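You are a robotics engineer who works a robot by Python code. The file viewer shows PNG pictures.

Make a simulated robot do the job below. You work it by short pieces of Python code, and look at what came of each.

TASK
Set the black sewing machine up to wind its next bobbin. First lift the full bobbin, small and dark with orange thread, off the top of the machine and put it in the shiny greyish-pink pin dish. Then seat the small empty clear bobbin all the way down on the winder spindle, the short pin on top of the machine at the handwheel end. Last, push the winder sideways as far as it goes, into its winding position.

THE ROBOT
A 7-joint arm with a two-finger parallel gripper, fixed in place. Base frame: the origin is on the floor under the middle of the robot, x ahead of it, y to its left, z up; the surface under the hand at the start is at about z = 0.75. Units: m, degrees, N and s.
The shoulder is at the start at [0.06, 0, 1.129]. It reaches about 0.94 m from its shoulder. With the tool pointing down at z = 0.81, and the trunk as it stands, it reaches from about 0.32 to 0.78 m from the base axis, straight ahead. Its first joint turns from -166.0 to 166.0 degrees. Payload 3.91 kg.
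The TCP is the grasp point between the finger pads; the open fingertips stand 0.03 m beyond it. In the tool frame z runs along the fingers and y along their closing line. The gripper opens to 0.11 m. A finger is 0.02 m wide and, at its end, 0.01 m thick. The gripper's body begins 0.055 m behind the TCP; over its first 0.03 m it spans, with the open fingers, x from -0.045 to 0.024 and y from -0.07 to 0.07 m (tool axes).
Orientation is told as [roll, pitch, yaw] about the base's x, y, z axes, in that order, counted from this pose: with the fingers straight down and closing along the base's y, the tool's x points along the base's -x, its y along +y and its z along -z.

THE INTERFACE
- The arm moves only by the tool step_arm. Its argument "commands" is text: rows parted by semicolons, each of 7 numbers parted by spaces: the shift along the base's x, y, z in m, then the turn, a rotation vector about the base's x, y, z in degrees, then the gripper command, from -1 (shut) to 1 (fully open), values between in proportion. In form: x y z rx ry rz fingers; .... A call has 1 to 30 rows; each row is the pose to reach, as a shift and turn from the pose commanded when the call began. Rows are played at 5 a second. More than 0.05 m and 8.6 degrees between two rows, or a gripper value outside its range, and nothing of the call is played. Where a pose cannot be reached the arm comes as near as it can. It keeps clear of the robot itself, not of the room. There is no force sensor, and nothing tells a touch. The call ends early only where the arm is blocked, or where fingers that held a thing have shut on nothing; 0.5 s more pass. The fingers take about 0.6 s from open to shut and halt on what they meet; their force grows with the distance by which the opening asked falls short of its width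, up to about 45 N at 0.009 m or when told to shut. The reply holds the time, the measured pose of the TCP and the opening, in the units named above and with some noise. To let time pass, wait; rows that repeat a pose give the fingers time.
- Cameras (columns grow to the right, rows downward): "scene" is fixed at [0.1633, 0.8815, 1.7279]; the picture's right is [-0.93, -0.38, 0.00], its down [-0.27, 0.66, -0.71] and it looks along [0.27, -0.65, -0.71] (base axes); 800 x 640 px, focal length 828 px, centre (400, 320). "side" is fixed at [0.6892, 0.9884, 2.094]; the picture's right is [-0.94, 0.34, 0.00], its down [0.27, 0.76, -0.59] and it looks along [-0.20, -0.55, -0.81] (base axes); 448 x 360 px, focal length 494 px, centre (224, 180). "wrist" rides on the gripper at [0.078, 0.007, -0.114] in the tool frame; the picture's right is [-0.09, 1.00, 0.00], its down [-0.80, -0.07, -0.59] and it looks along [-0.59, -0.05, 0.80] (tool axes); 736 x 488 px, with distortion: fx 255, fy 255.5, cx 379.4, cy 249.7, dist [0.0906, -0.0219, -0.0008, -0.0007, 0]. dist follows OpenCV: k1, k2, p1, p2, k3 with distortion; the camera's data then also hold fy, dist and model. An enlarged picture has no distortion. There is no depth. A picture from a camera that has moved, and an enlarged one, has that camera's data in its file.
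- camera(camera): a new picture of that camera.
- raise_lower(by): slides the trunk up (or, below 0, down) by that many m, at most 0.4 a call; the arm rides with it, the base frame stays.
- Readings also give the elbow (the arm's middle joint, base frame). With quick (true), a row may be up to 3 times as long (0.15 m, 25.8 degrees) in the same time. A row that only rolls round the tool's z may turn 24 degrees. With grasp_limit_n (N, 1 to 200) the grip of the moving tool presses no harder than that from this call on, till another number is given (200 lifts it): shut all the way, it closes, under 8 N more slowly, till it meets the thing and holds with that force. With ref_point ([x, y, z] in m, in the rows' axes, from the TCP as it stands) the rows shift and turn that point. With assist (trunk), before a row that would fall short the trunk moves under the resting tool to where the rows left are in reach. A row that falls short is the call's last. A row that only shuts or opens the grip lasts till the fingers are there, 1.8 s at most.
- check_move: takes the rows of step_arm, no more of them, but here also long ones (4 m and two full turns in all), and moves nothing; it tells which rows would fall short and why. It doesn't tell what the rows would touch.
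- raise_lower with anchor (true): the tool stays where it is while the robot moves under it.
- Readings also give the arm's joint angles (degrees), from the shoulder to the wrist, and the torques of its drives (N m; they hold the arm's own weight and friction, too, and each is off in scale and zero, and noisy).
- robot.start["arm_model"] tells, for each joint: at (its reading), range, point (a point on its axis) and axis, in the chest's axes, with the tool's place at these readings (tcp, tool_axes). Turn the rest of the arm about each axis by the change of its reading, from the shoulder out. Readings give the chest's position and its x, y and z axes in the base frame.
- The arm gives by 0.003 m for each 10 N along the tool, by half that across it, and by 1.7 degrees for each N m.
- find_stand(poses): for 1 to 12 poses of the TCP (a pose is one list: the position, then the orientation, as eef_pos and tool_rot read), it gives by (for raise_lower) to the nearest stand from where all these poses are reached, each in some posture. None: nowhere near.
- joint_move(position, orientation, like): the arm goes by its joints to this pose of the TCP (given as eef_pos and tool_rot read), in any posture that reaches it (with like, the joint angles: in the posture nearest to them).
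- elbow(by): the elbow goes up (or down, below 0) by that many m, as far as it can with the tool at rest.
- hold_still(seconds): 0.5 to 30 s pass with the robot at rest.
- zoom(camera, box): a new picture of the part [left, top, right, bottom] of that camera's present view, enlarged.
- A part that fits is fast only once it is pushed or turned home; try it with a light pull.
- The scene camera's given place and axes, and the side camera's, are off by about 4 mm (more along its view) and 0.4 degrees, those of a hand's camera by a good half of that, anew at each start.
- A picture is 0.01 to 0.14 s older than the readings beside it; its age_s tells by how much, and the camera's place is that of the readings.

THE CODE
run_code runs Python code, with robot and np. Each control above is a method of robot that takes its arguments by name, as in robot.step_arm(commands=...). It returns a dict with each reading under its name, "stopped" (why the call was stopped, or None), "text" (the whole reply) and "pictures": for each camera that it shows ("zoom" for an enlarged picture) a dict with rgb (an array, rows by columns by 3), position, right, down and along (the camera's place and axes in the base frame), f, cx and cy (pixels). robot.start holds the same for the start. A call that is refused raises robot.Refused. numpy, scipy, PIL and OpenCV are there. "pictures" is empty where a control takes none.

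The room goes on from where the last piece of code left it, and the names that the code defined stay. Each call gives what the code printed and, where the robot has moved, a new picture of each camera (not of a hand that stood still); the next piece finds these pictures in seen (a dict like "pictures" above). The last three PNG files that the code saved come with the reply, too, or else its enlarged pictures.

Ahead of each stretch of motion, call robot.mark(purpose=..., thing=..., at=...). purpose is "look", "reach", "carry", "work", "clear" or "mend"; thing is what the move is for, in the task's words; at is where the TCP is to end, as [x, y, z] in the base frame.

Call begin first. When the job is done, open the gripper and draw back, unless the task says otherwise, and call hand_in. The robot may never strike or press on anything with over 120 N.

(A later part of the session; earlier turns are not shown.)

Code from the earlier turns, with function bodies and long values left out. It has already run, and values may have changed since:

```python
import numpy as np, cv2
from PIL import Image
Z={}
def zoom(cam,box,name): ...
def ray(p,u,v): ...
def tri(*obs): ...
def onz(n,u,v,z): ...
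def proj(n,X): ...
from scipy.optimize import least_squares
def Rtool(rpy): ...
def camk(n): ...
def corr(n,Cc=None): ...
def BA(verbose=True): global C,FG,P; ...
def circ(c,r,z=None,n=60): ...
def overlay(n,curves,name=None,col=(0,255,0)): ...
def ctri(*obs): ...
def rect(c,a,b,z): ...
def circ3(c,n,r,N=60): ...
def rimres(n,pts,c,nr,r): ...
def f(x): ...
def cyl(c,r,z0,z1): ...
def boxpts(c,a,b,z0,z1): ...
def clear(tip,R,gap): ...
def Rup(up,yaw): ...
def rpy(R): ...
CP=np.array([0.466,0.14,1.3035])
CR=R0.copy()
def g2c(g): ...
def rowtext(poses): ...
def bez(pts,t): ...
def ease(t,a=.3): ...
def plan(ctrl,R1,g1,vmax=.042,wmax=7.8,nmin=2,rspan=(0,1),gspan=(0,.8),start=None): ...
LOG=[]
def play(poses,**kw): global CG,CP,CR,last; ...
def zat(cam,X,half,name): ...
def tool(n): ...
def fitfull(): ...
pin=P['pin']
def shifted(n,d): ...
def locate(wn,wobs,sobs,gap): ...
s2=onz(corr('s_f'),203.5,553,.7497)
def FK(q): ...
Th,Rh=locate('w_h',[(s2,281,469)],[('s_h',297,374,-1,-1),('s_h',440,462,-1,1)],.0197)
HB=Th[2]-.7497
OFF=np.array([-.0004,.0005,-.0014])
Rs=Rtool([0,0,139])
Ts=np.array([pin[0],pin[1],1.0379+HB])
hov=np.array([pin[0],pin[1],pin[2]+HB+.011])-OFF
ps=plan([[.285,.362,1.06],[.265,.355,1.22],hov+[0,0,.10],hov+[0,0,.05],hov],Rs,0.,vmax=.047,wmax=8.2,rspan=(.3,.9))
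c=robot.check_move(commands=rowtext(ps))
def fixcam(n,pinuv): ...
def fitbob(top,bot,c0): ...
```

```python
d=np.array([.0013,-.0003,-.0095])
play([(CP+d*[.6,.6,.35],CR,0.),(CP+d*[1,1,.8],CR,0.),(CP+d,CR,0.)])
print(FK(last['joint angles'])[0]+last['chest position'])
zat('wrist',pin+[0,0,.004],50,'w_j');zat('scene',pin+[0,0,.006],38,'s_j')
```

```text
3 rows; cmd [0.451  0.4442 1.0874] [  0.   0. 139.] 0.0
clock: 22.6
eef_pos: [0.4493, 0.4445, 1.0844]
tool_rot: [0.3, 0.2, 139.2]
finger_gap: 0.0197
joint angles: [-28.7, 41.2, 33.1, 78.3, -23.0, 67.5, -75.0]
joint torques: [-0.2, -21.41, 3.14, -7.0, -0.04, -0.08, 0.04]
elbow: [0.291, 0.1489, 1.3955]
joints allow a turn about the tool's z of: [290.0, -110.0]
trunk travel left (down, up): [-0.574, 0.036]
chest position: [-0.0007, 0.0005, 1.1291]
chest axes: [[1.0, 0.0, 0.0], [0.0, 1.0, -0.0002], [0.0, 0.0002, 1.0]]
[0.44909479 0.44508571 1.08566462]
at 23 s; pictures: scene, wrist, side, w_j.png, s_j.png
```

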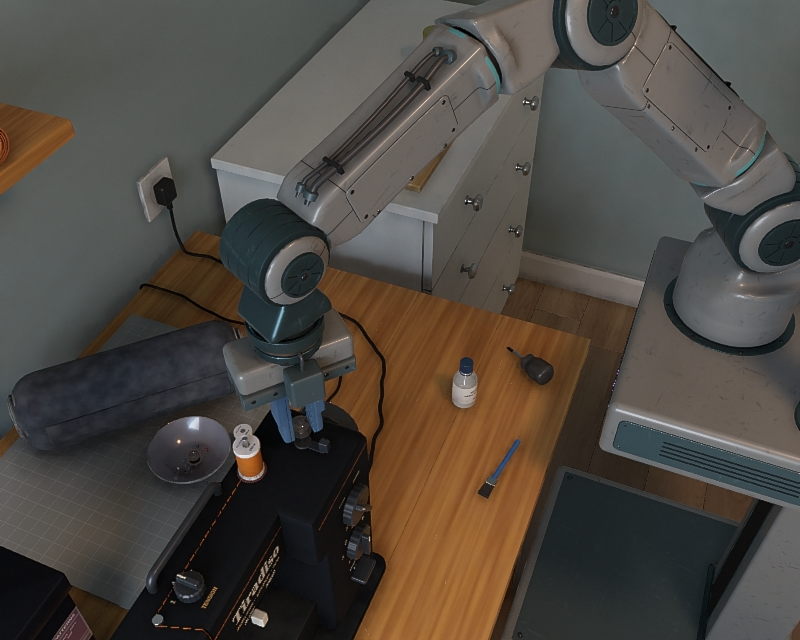

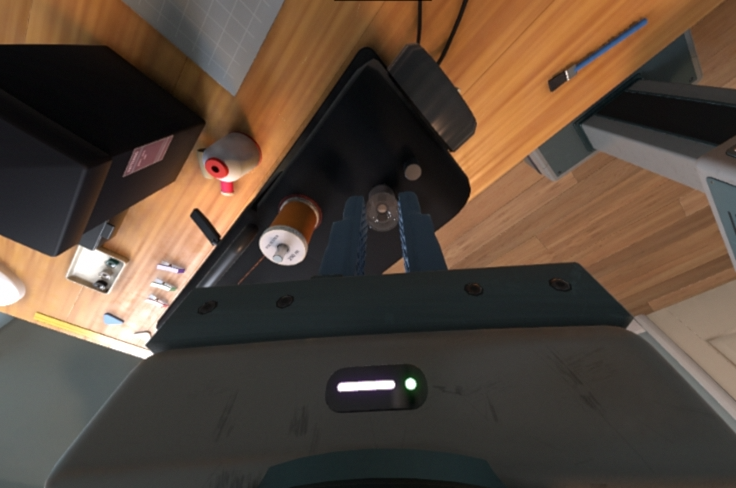

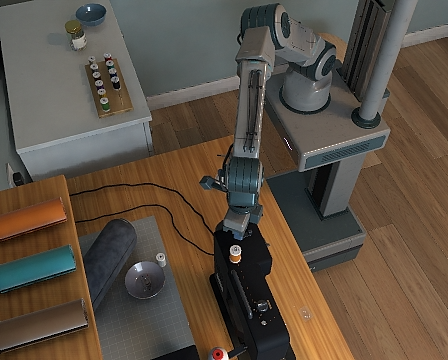

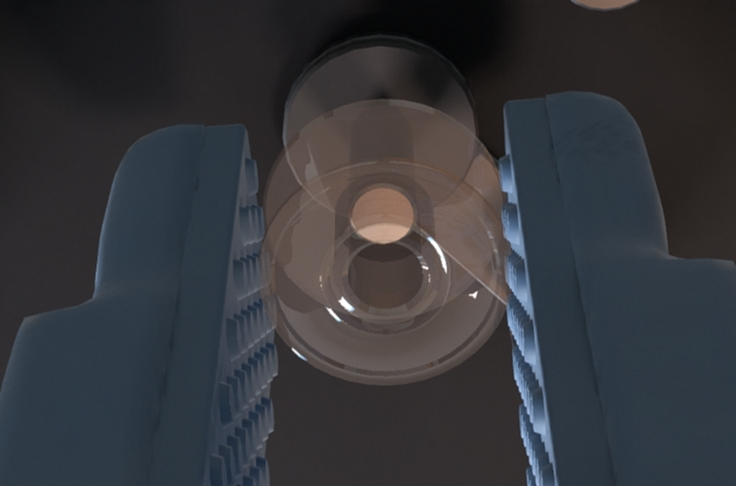

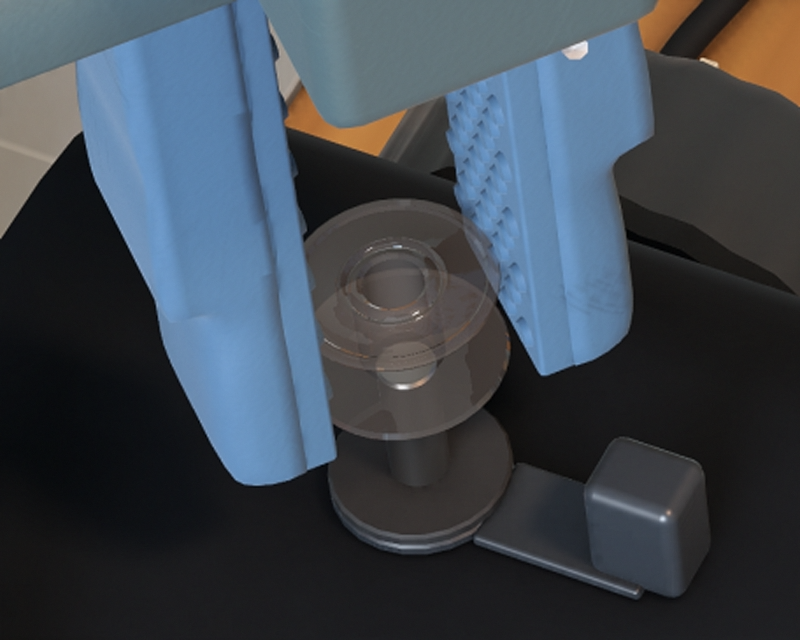

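```python
Tj=fixcam('w_j',[383,214.5])
print('top centre',ctri(('w_j',385,275.5),('s_j',393,282)))
xb=fitbob({'w_j':[(387,385),(385,158),(297,354),(477,351)],'s_j':[(400,198),(501,278),(325,224),(393,370)]},{'w_j':[(383,99),(264,199),(302,129),(467,130)],'s_j':[(400,440),(510,345),(340,429),(475,410)]},pin+[0,0,.002])
```

```text
tool [0.44975 0.44463 1.08526] vs FK [ 0.65 -0.46 -0.4 ]
top centre (array([0.4498, 0.4446, 1.0654]), [np.float64(0.0), np.float64(0.0)])
bottom centre - pin [ 0.39 -0.47  1.03] tilt [0.4 0.5] r 0.010265688871066256 [ 0.03  0.01 -0.05  0.11  0.08 -0.06 -0.   -0.03  0.06  0.04 -0.12  0.
  0.03 -0.04  0.15 -0.21]
at 23 s; pictures: w_j_o.png, s_j_o.png
```

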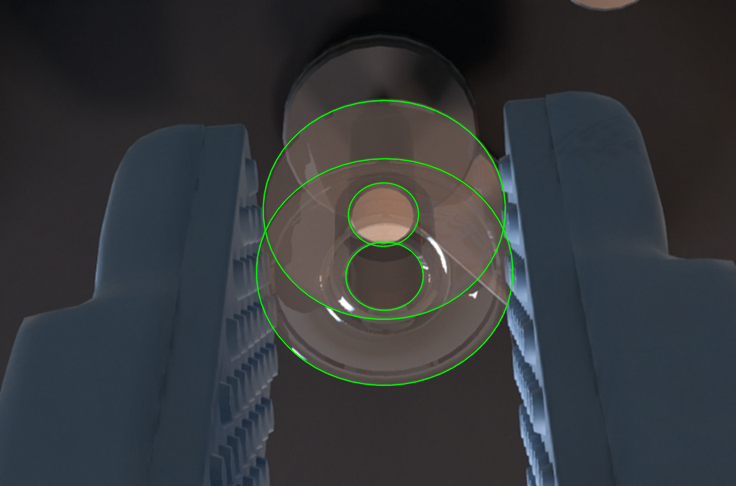

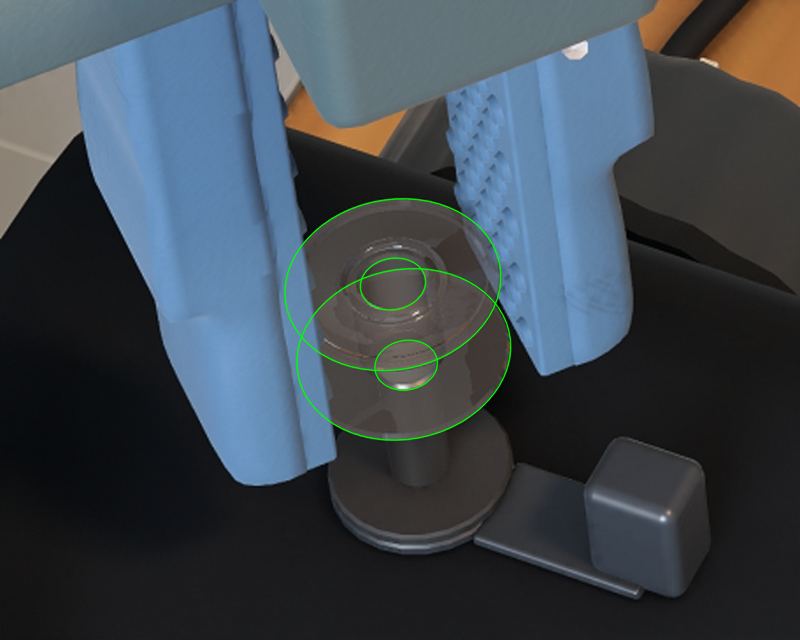

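```python
robot.mark(purpose='work',thing='empty clear bobbin',at=[float(v) for v in Ts])
b=CP+[-.0003,.00035,0]
play([(b+[0,0,-z],CR,0.) for z in(.0003,.0015,.004,.007)])
print(FK(last['joint angles'])[0]+last['chest position'])
zat('wrist',pin+[0,0,.0],50,'w_k');zat('scene',pin+[0,0,.006],38,'s_k')
```

```text
4 rows; cmd [0.4507 0.4446 1.0804] [  0.   0. 139.] 0.0
clock: 23.8
eef_pos: [0.4484, 0.4453, 1.0843]
tool_rot: [0.2, 0.2, 139.2]
finger_gap: 0.0197
joint angles: [-28.8, 41.3, 33.1, 78.3, -23.1, 67.3, -74.9]
joint torques: [-0.69, -14.06, 1.42, -3.94, -0.22, -0.54, 0.06]
elbow: [0.291, 0.1489, 1.3955]
joints allow a turn about the tool's z of: [290.0, -110.0]
trunk travel left (down, up): [-0.574, 0.036]
chest position: [-0.0011, -0.0001, 1.1296]
chest axes: [[1.0, 0.0002, 0.0008], [-0.0002, 1.0, 0.0006], [-0.0008, -0.0006, 1.0]]
[0.4484588  0.44562994 1.08519133]
at 24 s; pictures: scene, wrist, side, w_k.png, s_k.png
```

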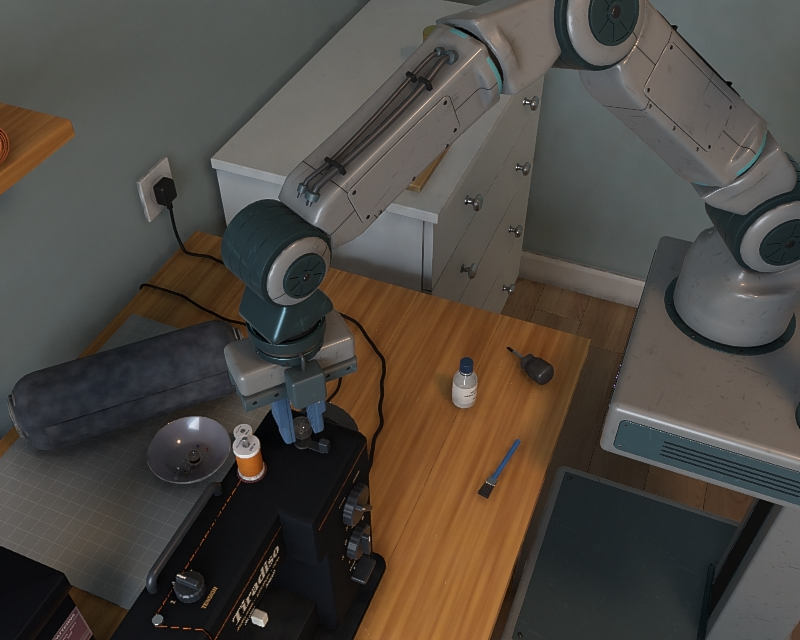

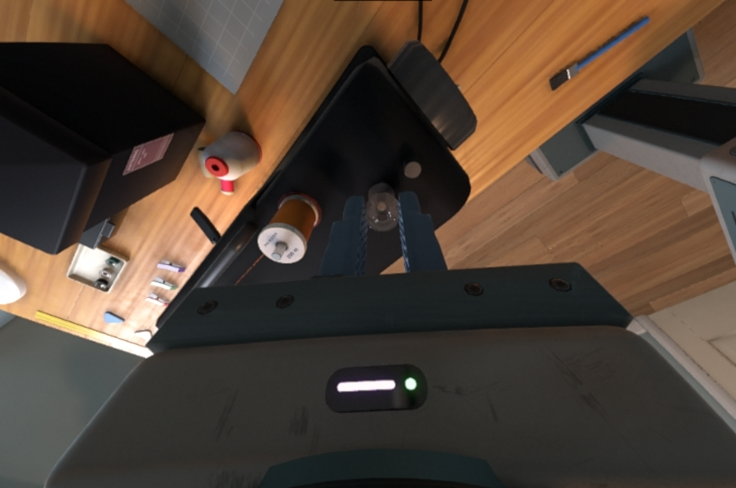

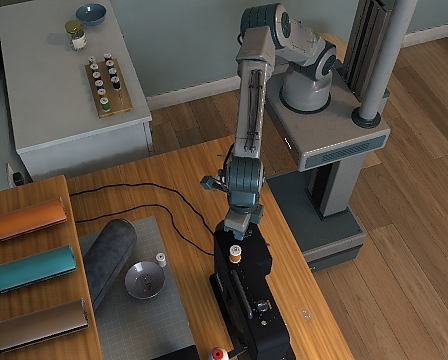

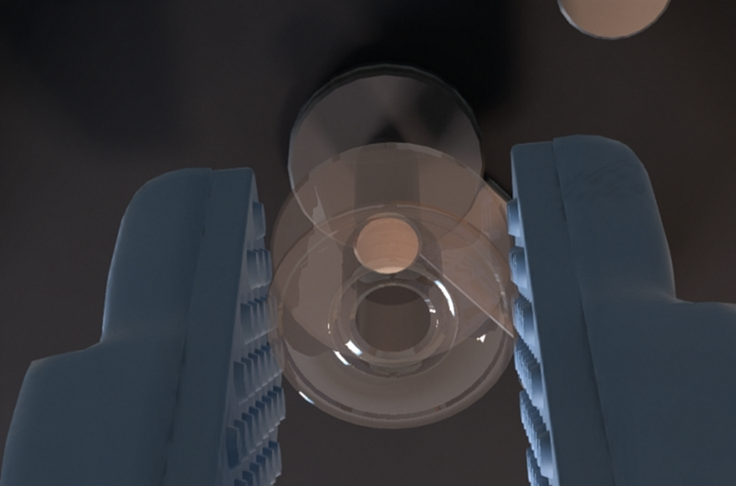

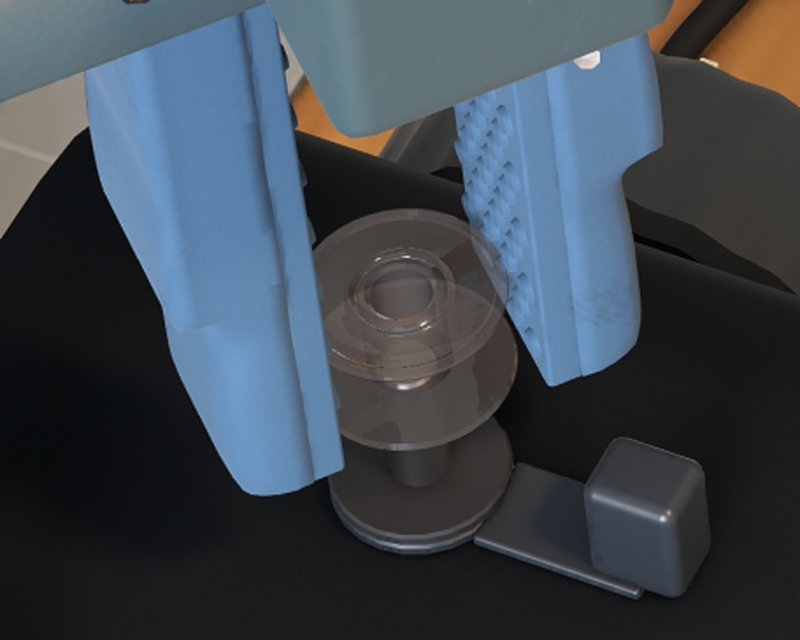

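```python
Tk=fixcam('w_k',[387.5,244.5])
print('top centre',ctri(('w_k',393.5,320),('s_k',401,292)))
xb=fitbob({'w_k':[(395,429),(393,202),(305,398),(485,395)],'s_k':[(408,208),(509,288),(333,234),(401,380)]},{'w_k':[(391,142),(272,243),(310,172),(475,173)],'s_k':[(408,450),(518,355),(348,439),(483,420)]},pin+[0,0,.002])
for c,_,_,r in LOG[-3:]: print(((np.array(r['chest axes']).T@FK(r['joint angles'])[0]+r['chest position']-c)*1000).round(1))
```

```text
tool [0.44856 0.44535 1.08505] vs FK [ 0.11 -0.28 -0.14]
top centre (array([0.4486, 0.4453, 1.0653]), [np.float64(0.0), np.float64(0.0)])
bottom centre - pin [-0.78  0.25  0.92] tilt [0.3 0.4] r 0.010272239927837507 [ 0.05 -0.02 -0.02  0.1   0.12 -0.05  0.04 -0.03  0.04  0.03 -0.16 -0.01
  0.01 -0.02  0.11 -0.21]
[-2.2  0.5 -1.6]
[-1.9  0.8 -1.8]
[-2.3  1.2  5.4]
at 24 s; pictures: w_k_o.png, s_k_o.png
```

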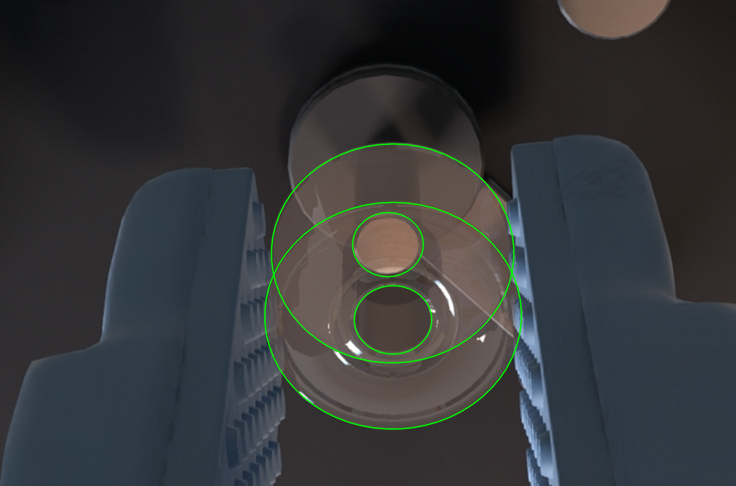

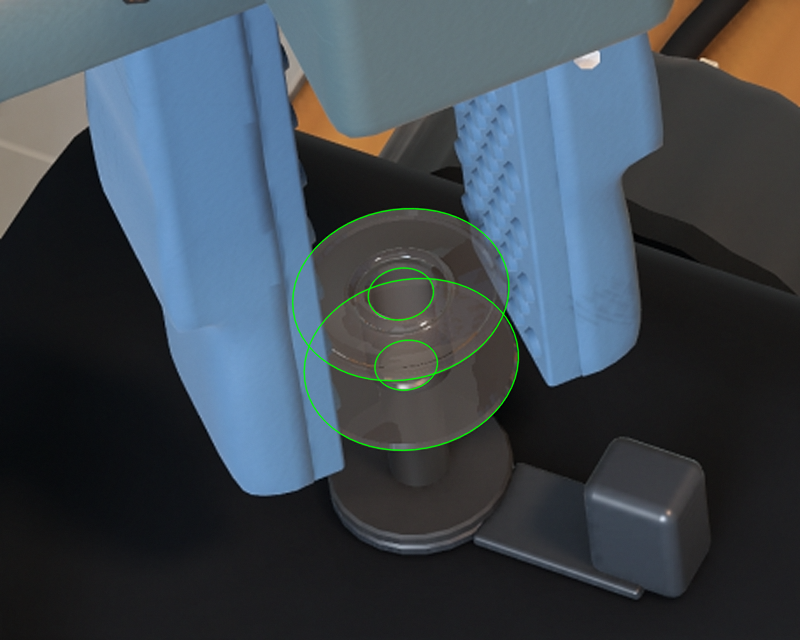

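```python
robot.mark(purpose='mend',thing='empty clear bobbin',at=[float(v) for v in Ts])
b=CP.copy();b[2]=1.0858
play([(b,CR,0.),(b+[.00025,-.0001,0],CR,0.),(b+[.0005,-.00017,0],CR,0.)])
print(FK(last['joint angles'])[0]+last['chest position'])
def z2(tag):
    for n,cam,box in(('w_'+tag,'wrist',[333,172,433,238]),('s_'+tag,'scene',[266,402,342,463])):
        Z[n]=robot.zoom(camera=cam,box=box)['pictures']['zoom'];Image.fromarray(Z[n]['rgb']).save(n+'.png')
z2('l')
```

```text
3 rows; cmd [0.4512 0.4444 1.0858] [  0.   0. 139.] 0.0
clock: 24.8
eef_pos: [0.4513, 0.4441, 1.0866]
tool_rot: [0.3, 0.2, 139.1]
finger_gap: 0.0197
joint angles: [-28.7, 41.3, 33.0, 78.0, -23.0, 67.6, -75.1]
joint torques: [0.07, -21.11, 3.01, -6.53, -0.13, -0.04, 0.02]
elbow: [0.291, 0.1489, 1.3955]
joints allow a turn about the tool's z of: [290.0, -110.0]
trunk travel left (down, up): [-0.574, 0.036]
chest position: [-0.0002, -0.0001, 1.1282]
chest axes: [[1.0, 0.0, -0.0001], [0.0, 1.0, -0.0002], [0.0001, 0.0002, 1.0]]
[0.45140343 0.44449952 1.08519039]
at 25 s; pictures: scene, wrist, side, w_l.png, s_l.png
```

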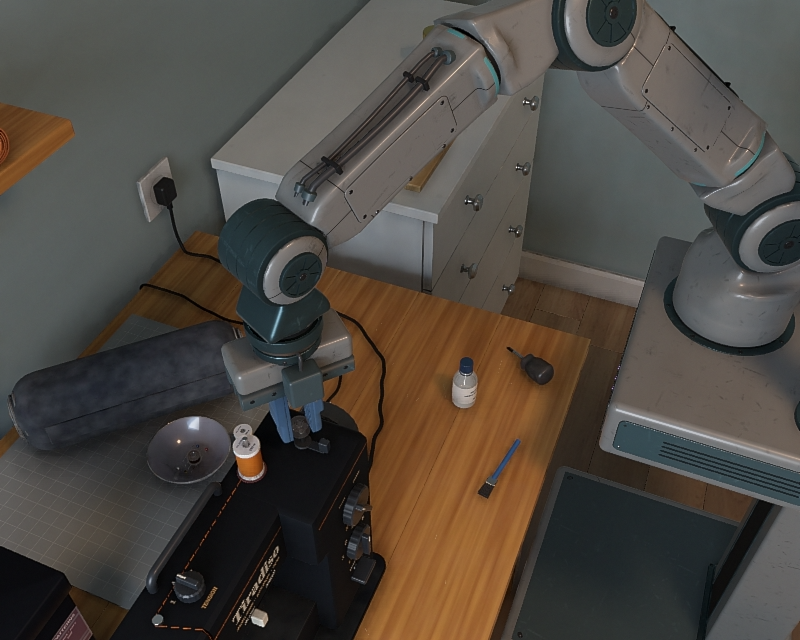

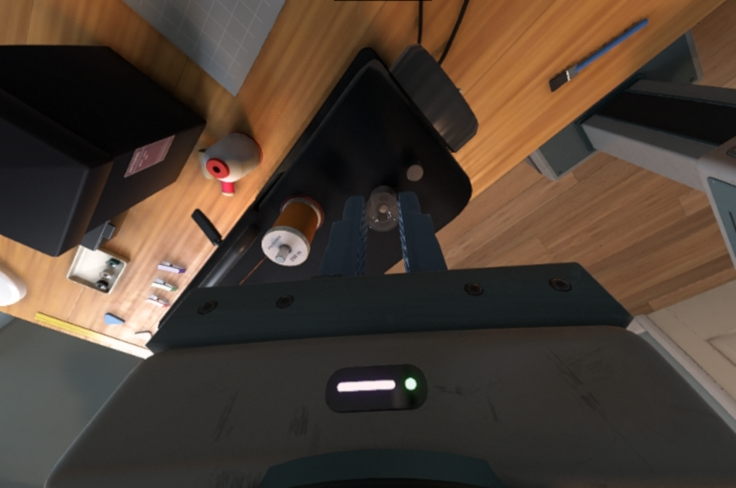

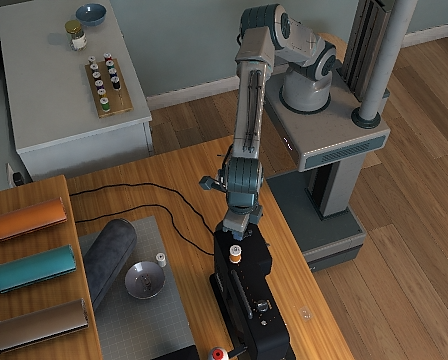

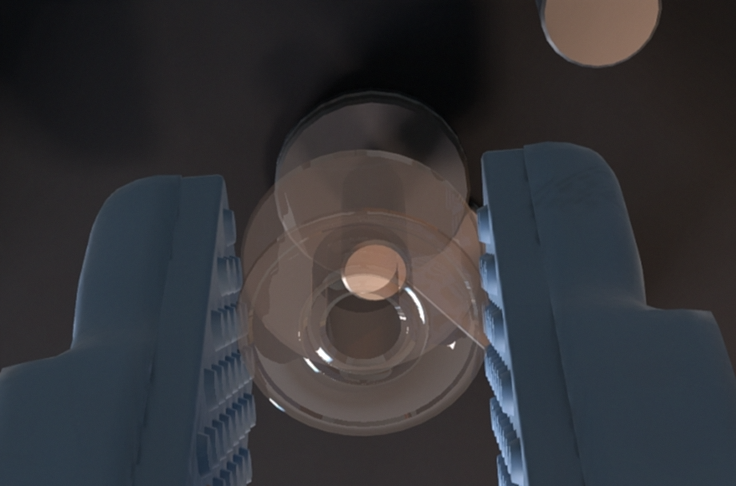

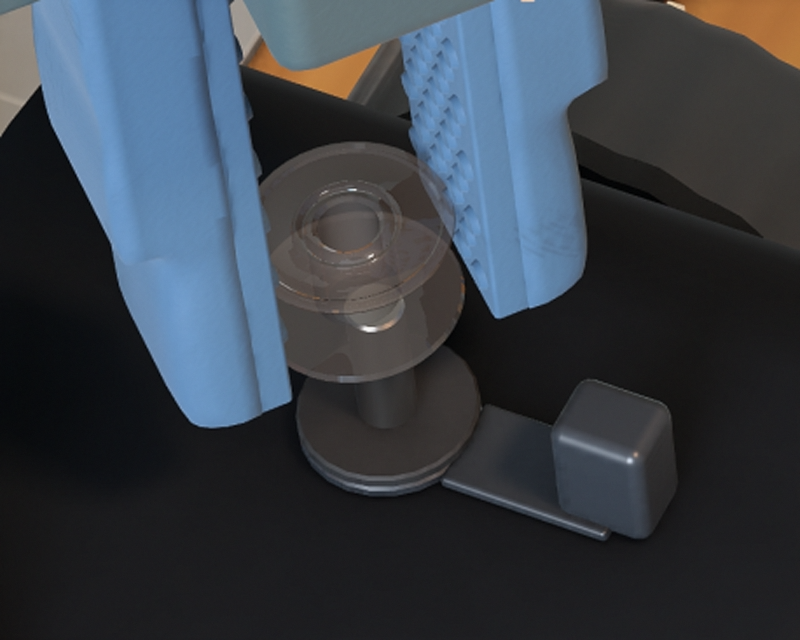

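```python
Tl=fixcam('w_l',[374,270.5])
print('top centre',ctri(('w_l',363.5,327),('s_l',348,225)))
xb=fitbob({'w_l':[(365,436),(363,209),(275,405),(455,402)],'s_l':[(355,141),(456,221),(280,167),(348,313)]},{'w_l':[(361,149),(242,250),(280,179),(445,180)],'s_l':[(355,383),(465,288),(295,372),(430,353)]},pin+[0,0,.002])
for c,_,_,r in LOG[-4:]: print(r['joint angles'],r['chest position'],r['stopped'])
```

```text
tool [0.45101 0.44494 1.08549] vs FK [-0.39  0.45  0.3 ]
top centre (array([0.4509, 0.445 , 1.0654]), [np.float64(0.1), np.float64(0.1)])
bottom centre - pin [ 1.56 -0.02  0.95] tilt [0.5 0.8] r 0.010304941350115091 [ 0.06 -0.02 -0.07  0.16  0.12 -0.11 -0.01  0.02  0.04  0.02 -0.1  -0.03
  0.06 -0.11  0.19 -0.21]
[-28.8, 40.5, 33.2, 77.8, -22.6, 68.6, -74.7] [-0.0007, 0.0004, 1.1291] None
[-28.7, 41.2, 33.1, 78.3, -23.0, 67.5, -75.0] [-0.0007, 0.0005, 1.1291] None
[-28.8, 41.3, 33.1, 78.3, -23.1, 67.3, -74.9] [-0.0011, -0.0001, 1.1296] None
[-28.7, 41.3, 33.0, 78.0, -23.0, 67.6, -75.1] [-0.0002, -0.0001, 1.1282] None
at 25 s; pictures: w_l_o.png, s_l_o.png
```

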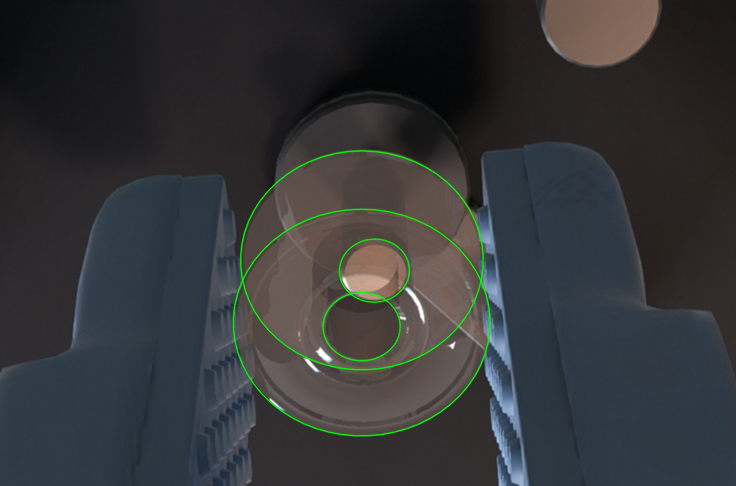

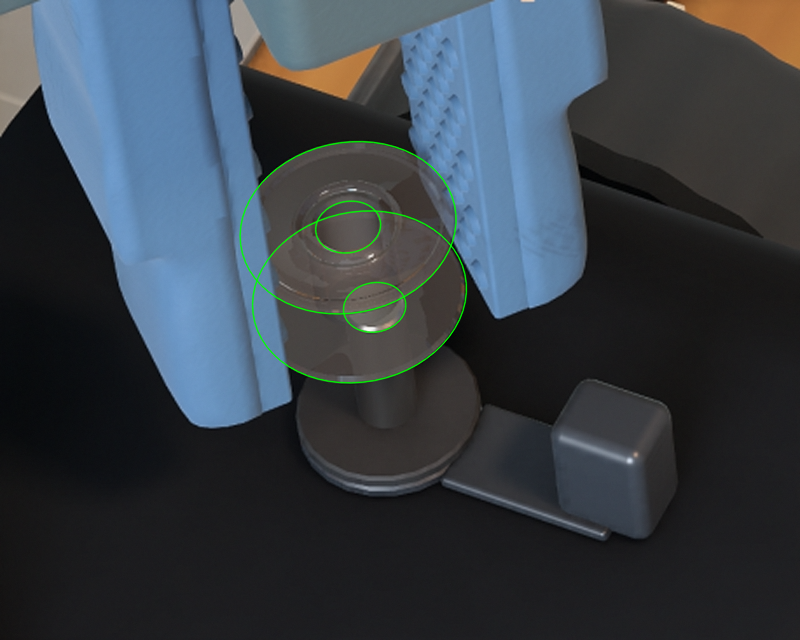

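```python
def track(a,b,box,m=110):
    g=lambda n:cv2.GaussianBlur(cv2.cvtColor(Z[n]['rgb'],cv2.COLOR_RGB2GRAY).astype(np.float32),(0,0),1.2)
    A,B=g(a),g(b);x0,y0,x1,y1=box;r=cv2.matchTemplate(B,A[y0:y1,x0:x1],cv2.TM_CCOEFF_NORMED)
    _,mx,_,(x,y)=cv2.minMaxLoc(r);sub=lambda l,c,h:.5*(l-h)/(l-2*c+h)
    if 0<x<r.shape[1]-1 and 0<y<r.shape[0]-1: return np.array([x+sub(*r[y,x-1:x+2])-x0,y+sub(*r[y-1:y+2,x])-y0]),mx
    return np.array([x-x0,y-y0],float),mx
def meas(tag):
    z2(tag)
    ds,m1=track('s_l','s_'+tag,(180,330,295,440));dw,m2=track('w_l','w_'+tag,(335,235,412,305))
    fixcam('w_'+tag,np.array([374,270.5])+dw)
    X,r=tri((corr('w_'+tag),363.5,327),(corr('s_'+tag),348+ds[0],225+ds[1]))
    print('shift',ds.round(1),round(m1,2),dw.round(1),round(m2,2),'bottom - pin',((X-pin-[.00005,.00005,.011])*1000).round(2),r)
meas('m')
```

```text
tool [0.45101 0.44494 1.08549] vs FK [-0.39  0.44  0.3 ]
shift [0. 0.] 1.0 [-0.  0.] 1.0 bottom - pin [ 1.53 -0.09  1.04] [np.float64(0.1), np.float64(0.1)]
at 25 s; pictures: w_m.png, s_m.png
```

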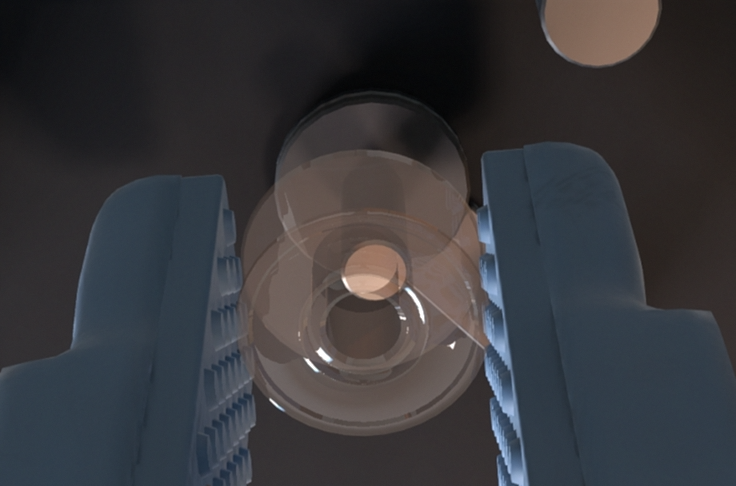

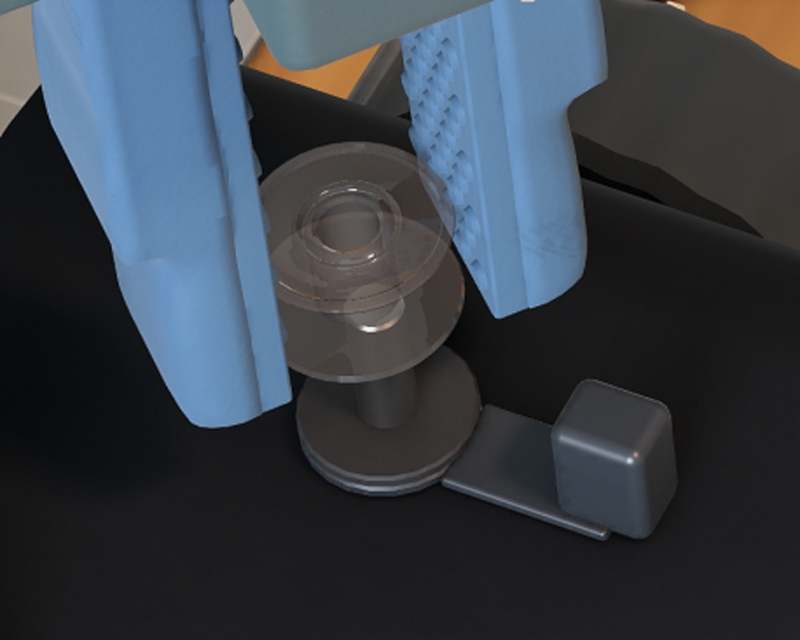

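```python
b=CP.copy()
play([(b+[-x,0,-z],CR,0.) for x,z in((.0003,.0002),(.0006,.0004),(.0009,.0006))])
meas('n')
```

```text
3 rows; cmd [0.4503 0.4444 1.0852] [  0.   0. 139.] 0.0
clock: 25.4
eef_pos: [0.4508, 0.4438, 1.0866]
tool_rot: [0.2, 0.3, 139.1]
finger_gap: 0.0197
joint angles: [-28.7, 41.2, 33.0, 78.2, -23.1, 67.4, -75.0]
joint torques: [-0.64, -20.04, 3.04, -5.72, 0.12, 0.25, 0.03]
elbow: [0.291, 0.1489, 1.3955]
joints allow a turn about the tool's z of: [290.0, -110.0]
trunk travel left (down, up): [-0.574, 0.036]
chest position: [-0.0002, -0.0001, 1.1283]
chest axes: [[1.0, -0.0002, 0.0], [0.0002, 1.0, -0.0001], [0.0, 0.0001, 1.0]]
tool [0.45067 0.44475 1.08546] vs FK [-0.46  0.33  0.29]
shift [ 5.2 -1.4] 1.0 [-3.7 -0.6] 0.94 bottom - pin [ 1.23 -0.29  1.04] [np.float64(0.0), np.float64(0.0)]
at 25 s; pictures: scene, wrist, side, w_n.png, s_n.png
```

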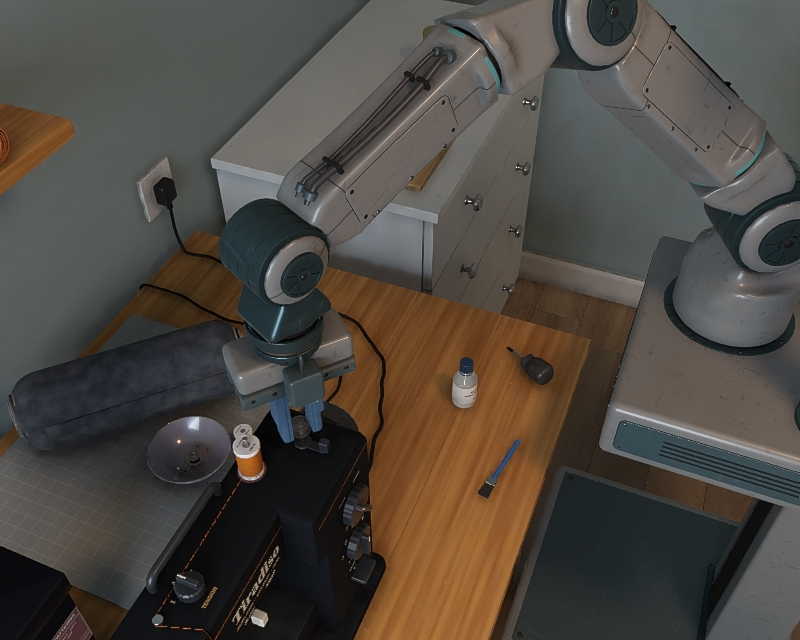

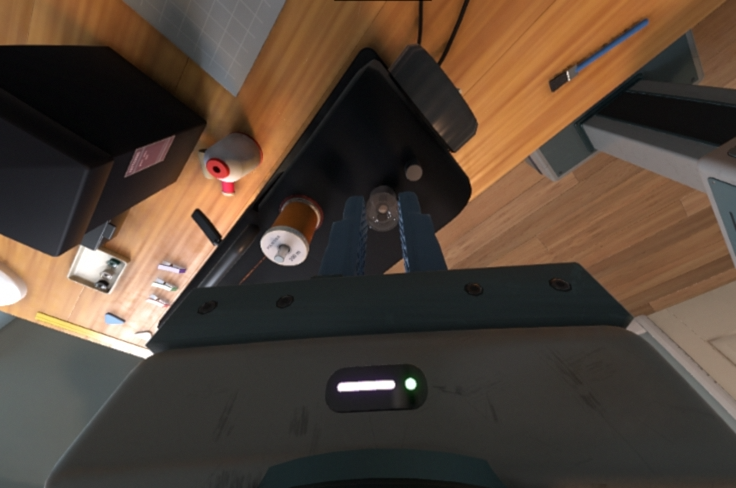

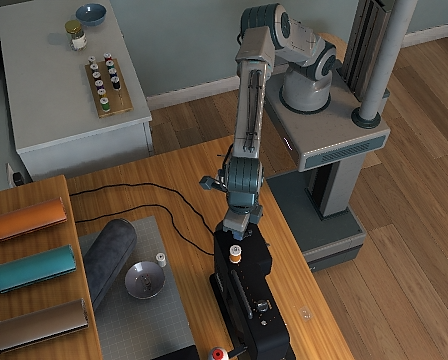

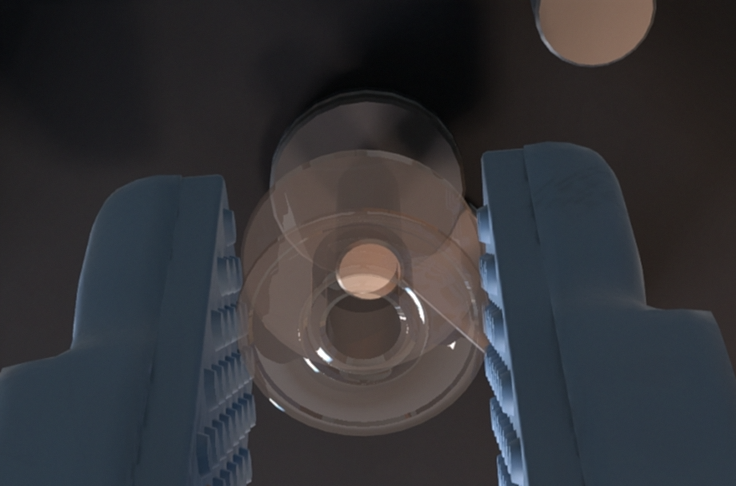

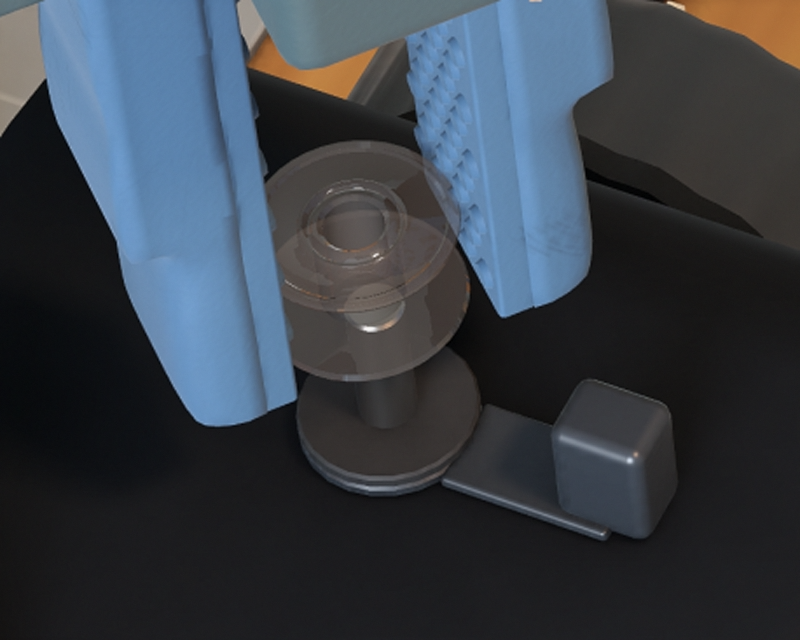

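```python
b=CP.copy()
play([(b+np.array([-.0011,.00035,0])*f+[0,0,.00015],CR,0.) for f in(.35,.7,1)])
meas('o')
```

```text
3 rows; cmd [0.4492 0.4448 1.0854] [  0.   0. 139.] 0.0
clock: 26.2
eef_pos: [0.4511, 0.4444, 1.0849]
tool_rot: [0.3, 0.2, 139.2]
finger_gap: 0.0197
joint angles: [-28.7, 41.2, 33.1, 78.4, -23.0, 67.4, -75.0]
joint torques: [-0.94, -20.79, 3.02, -6.86, -0.07, 0.03, 0.07]
elbow: [0.2918, 0.1515, 1.3952]
joints allow a turn about the tool's z of: [290.0, -110.0]
trunk travel left (down, up): [-0.574, 0.036]
chest position: [-0.0003, -0.0001, 1.1283]
chest axes: [[1.0, 0.0, 0.0], [0.0, 1.0, -0.0001], [0.0, 0.0001, 1.0]]
tool [0.44936 0.44508 1.08446] vs FK [0.19 0.58 0.14]
shift [17.5  1.9] 0.99 [-12.7  -7.3] 0.78 bottom - pin [ 0.13 -0.39  0.94] [np.float64(0.1), np.float64(0.1)]
at 26 s; pictures: scene, wrist, side, w_o.png, s_o.png
```

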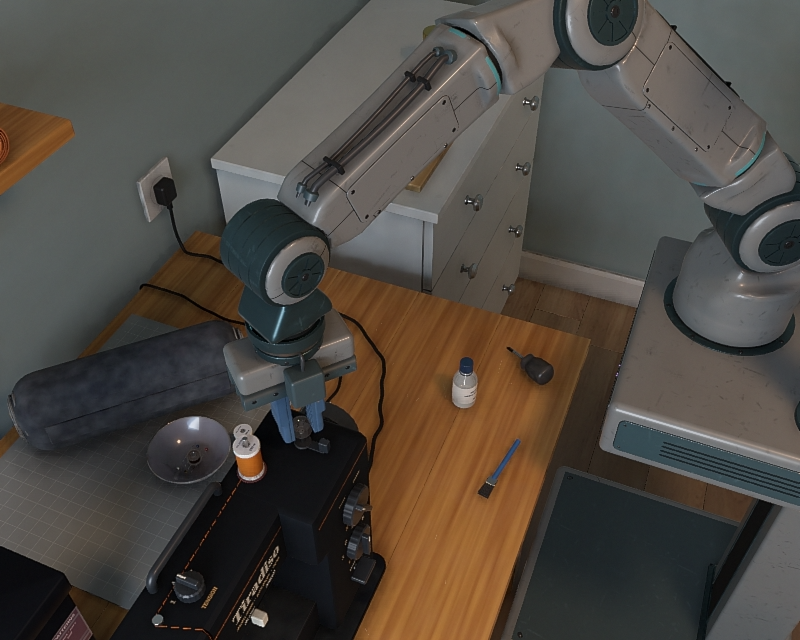

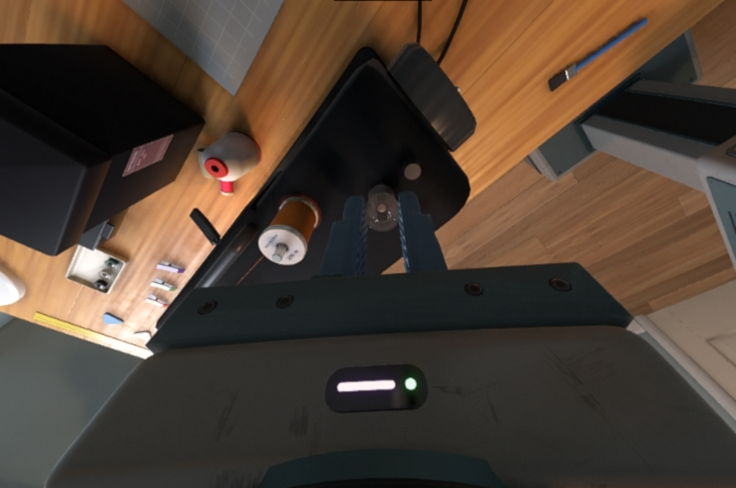

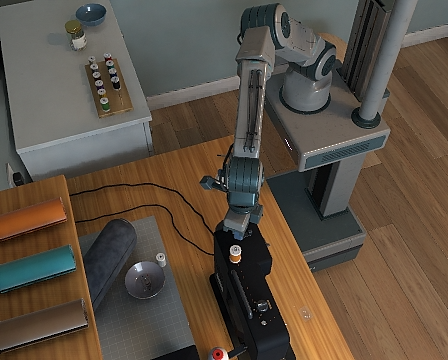

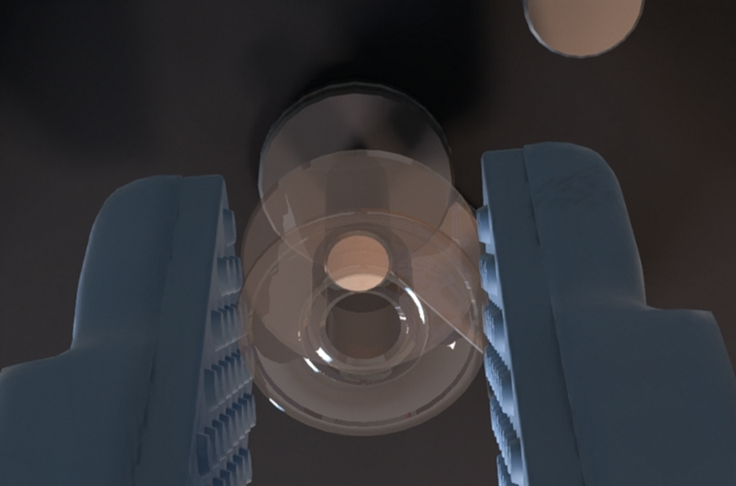

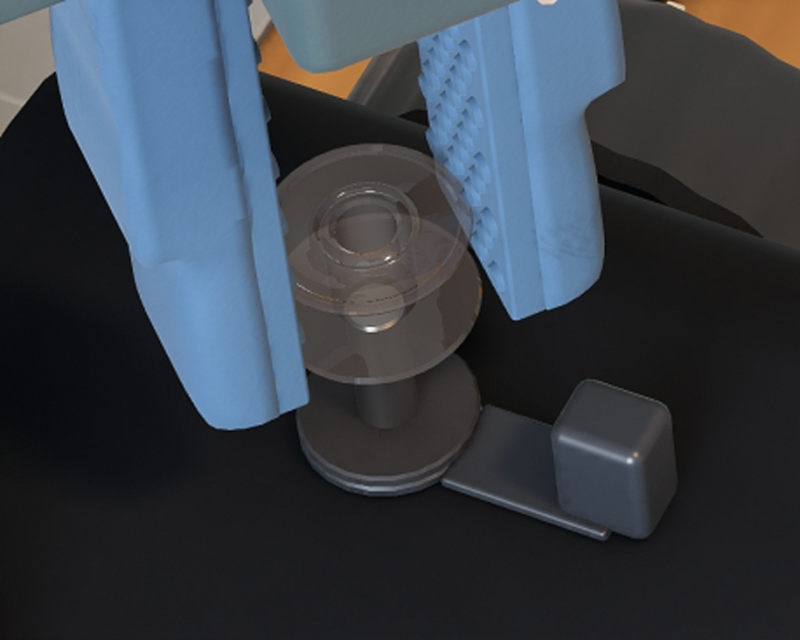

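```python
def meas(tag):
    z2(tag)
    ds,m1=track('s_l','s_'+tag,(180,330,295,440));dw,m2=track('w_l','w_'+tag,(535,30,665,80))
    fixcam('w_'+tag,np.array([374,270.5])+dw*[1.03,1.0])
    X,r=tri((corr('w_'+tag),363.5,327),(corr('s_'+tag),348+ds[0],225+ds[1]))
    print('shift',ds.round(1),round(m1,2),dw.round(1),round(m2,2),'bottom - pin',((X-pin-[.00005,.00005,.011])*1000).round(2),r)
meas('o')
b=CP.copy()
play([(b+[0,.00018,-.0001],CR,0.),(b+[0,.00035,-.0003],CR,0.),(b+[0,.00035,-.0008],CR,0.)])
meas('p')
```

```text
tool [0.44898 0.44494 1.08455] vs FK [-0.2   0.45  0.23]
shift [17.5  1.9] 0.99 [-16.6  -9.6] 1.0 bottom - pin [-0.07 -0.49  1.04] [np.float64(0.1), np.float64(0.1)]
3 rows; cmd [0.4492 0.4451 1.0846] [  0.   0. 139.] 0.0
clock: 26.9
eef_pos: [0.4498, 0.4442, 1.0849]
tool_rot: [0.2, 0.3, 139.1]
finger_gap: 0.0197
joint angles: [-28.7, 41.1, 33.0, 78.6, -23.1, 67.1, -74.8]
joint torques: [-0.75, -21.98, 3.62, -6.15, 0.2, 0.25, 0.04]
elbow: [0.2918, 0.1515, 1.3952]
joints allow a turn about the tool's z of: [290.0, -110.0]
trunk travel left (down, up): [-0.574, 0.036]
chest position: [-0.0, 0.0, 1.1283]
chest axes: [[1.0, 0.0001, -0.0003], [-0.0001, 1.0, -0.0003], [0.0003, 0.0003, 1.0]]
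tool [0.4492  0.44505 1.08452] vs FK [-0.77  0.78  0.55]
shift [18.4 12.6] 0.99 [-12.8  -8.7] 1.0 bottom - pin [-0.27  0.01  0.04] [np.float64(0.0), np.float64(0.0)]
at 27 s; pictures: scene, wrist, side, s_o.png, w_p.png, s_p.png
```

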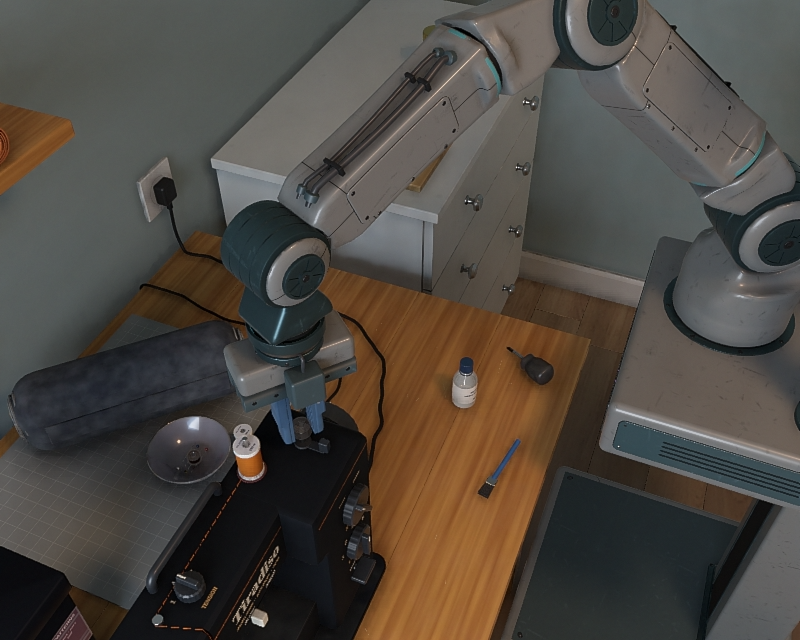

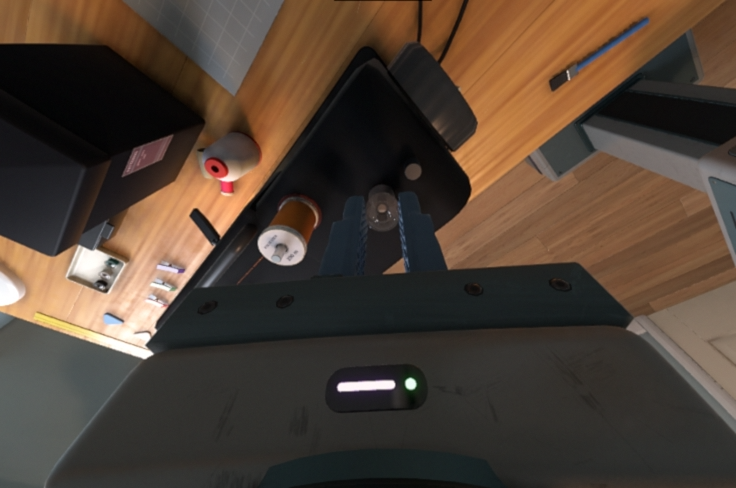

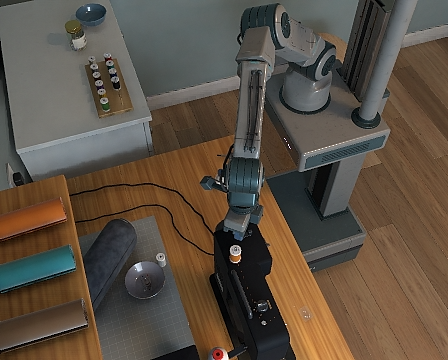

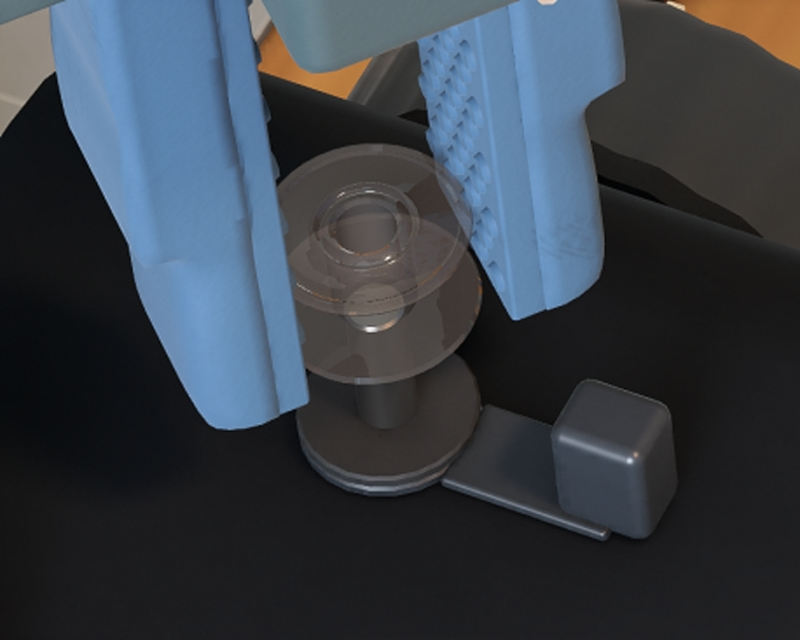

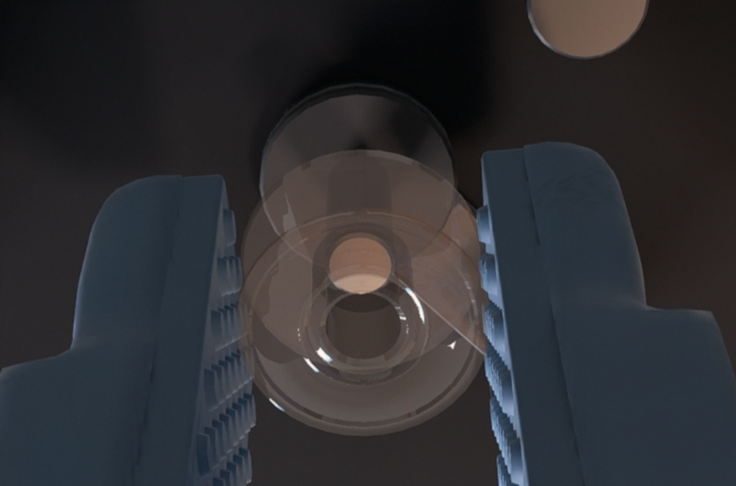

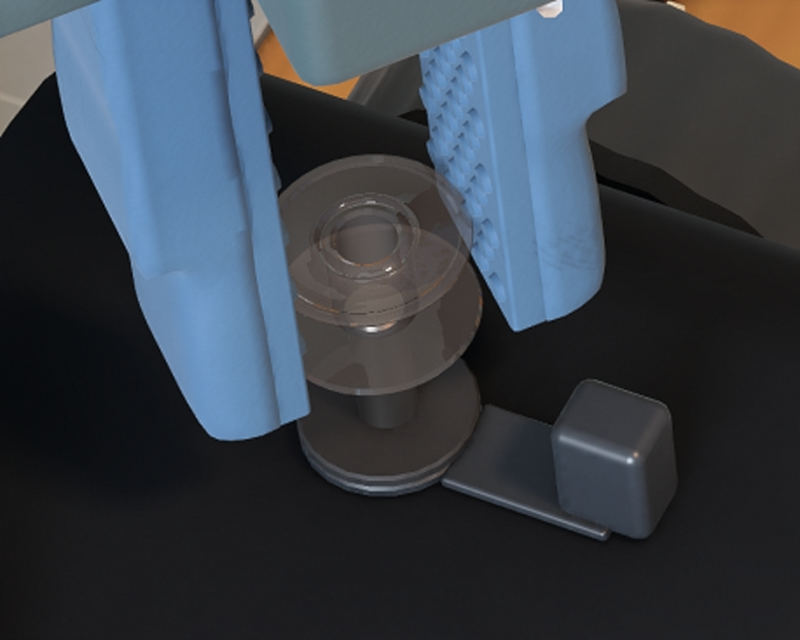

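```python
robot.mark(purpose='work',thing='empty clear bobbin',at=[float(v) for v in Ts])
b=CP.copy()
play([(b+[0.0001,0,-z],CR,0.) for z in(.001,.003,.006,.009)])
print(FK(last['joint angles'])[0]+last['chest position'])
z2('q')
```

```text
4 rows; cmd [0.4493 0.4451 1.0756] [  0.   0. 139.] 0.0
clock: 28.2
eef_pos: [0.4487, 0.4447, 1.0746]
tool_rot: [0.3, 0.3, 139.2]
finger_gap: 0.0197
joint angles: [-29.0, 41.8, 32.7, 78.9, -23.4, 66.3, -74.6]
joint torques: [-1.94, -21.5, 4.18, -6.81, 0.33, -0.34, 0.07]
elbow: [0.2936, 0.1509, 1.3916]
joints allow a turn about the tool's z of: [290.0, -110.0]
trunk travel left (down, up): [-0.574, 0.036]
chest position: [-0.0, -0.0003, 1.1283]
chest axes: [[1.0, -0.0002, -0.0003], [0.0002, 1.0, 0.0001], [0.0003, -0.0001, 1.0]]
[0.44962783 0.44525561 1.07484342]
at 28 s; pictures: scene, wrist, side, w_q.png, s_q.png
```

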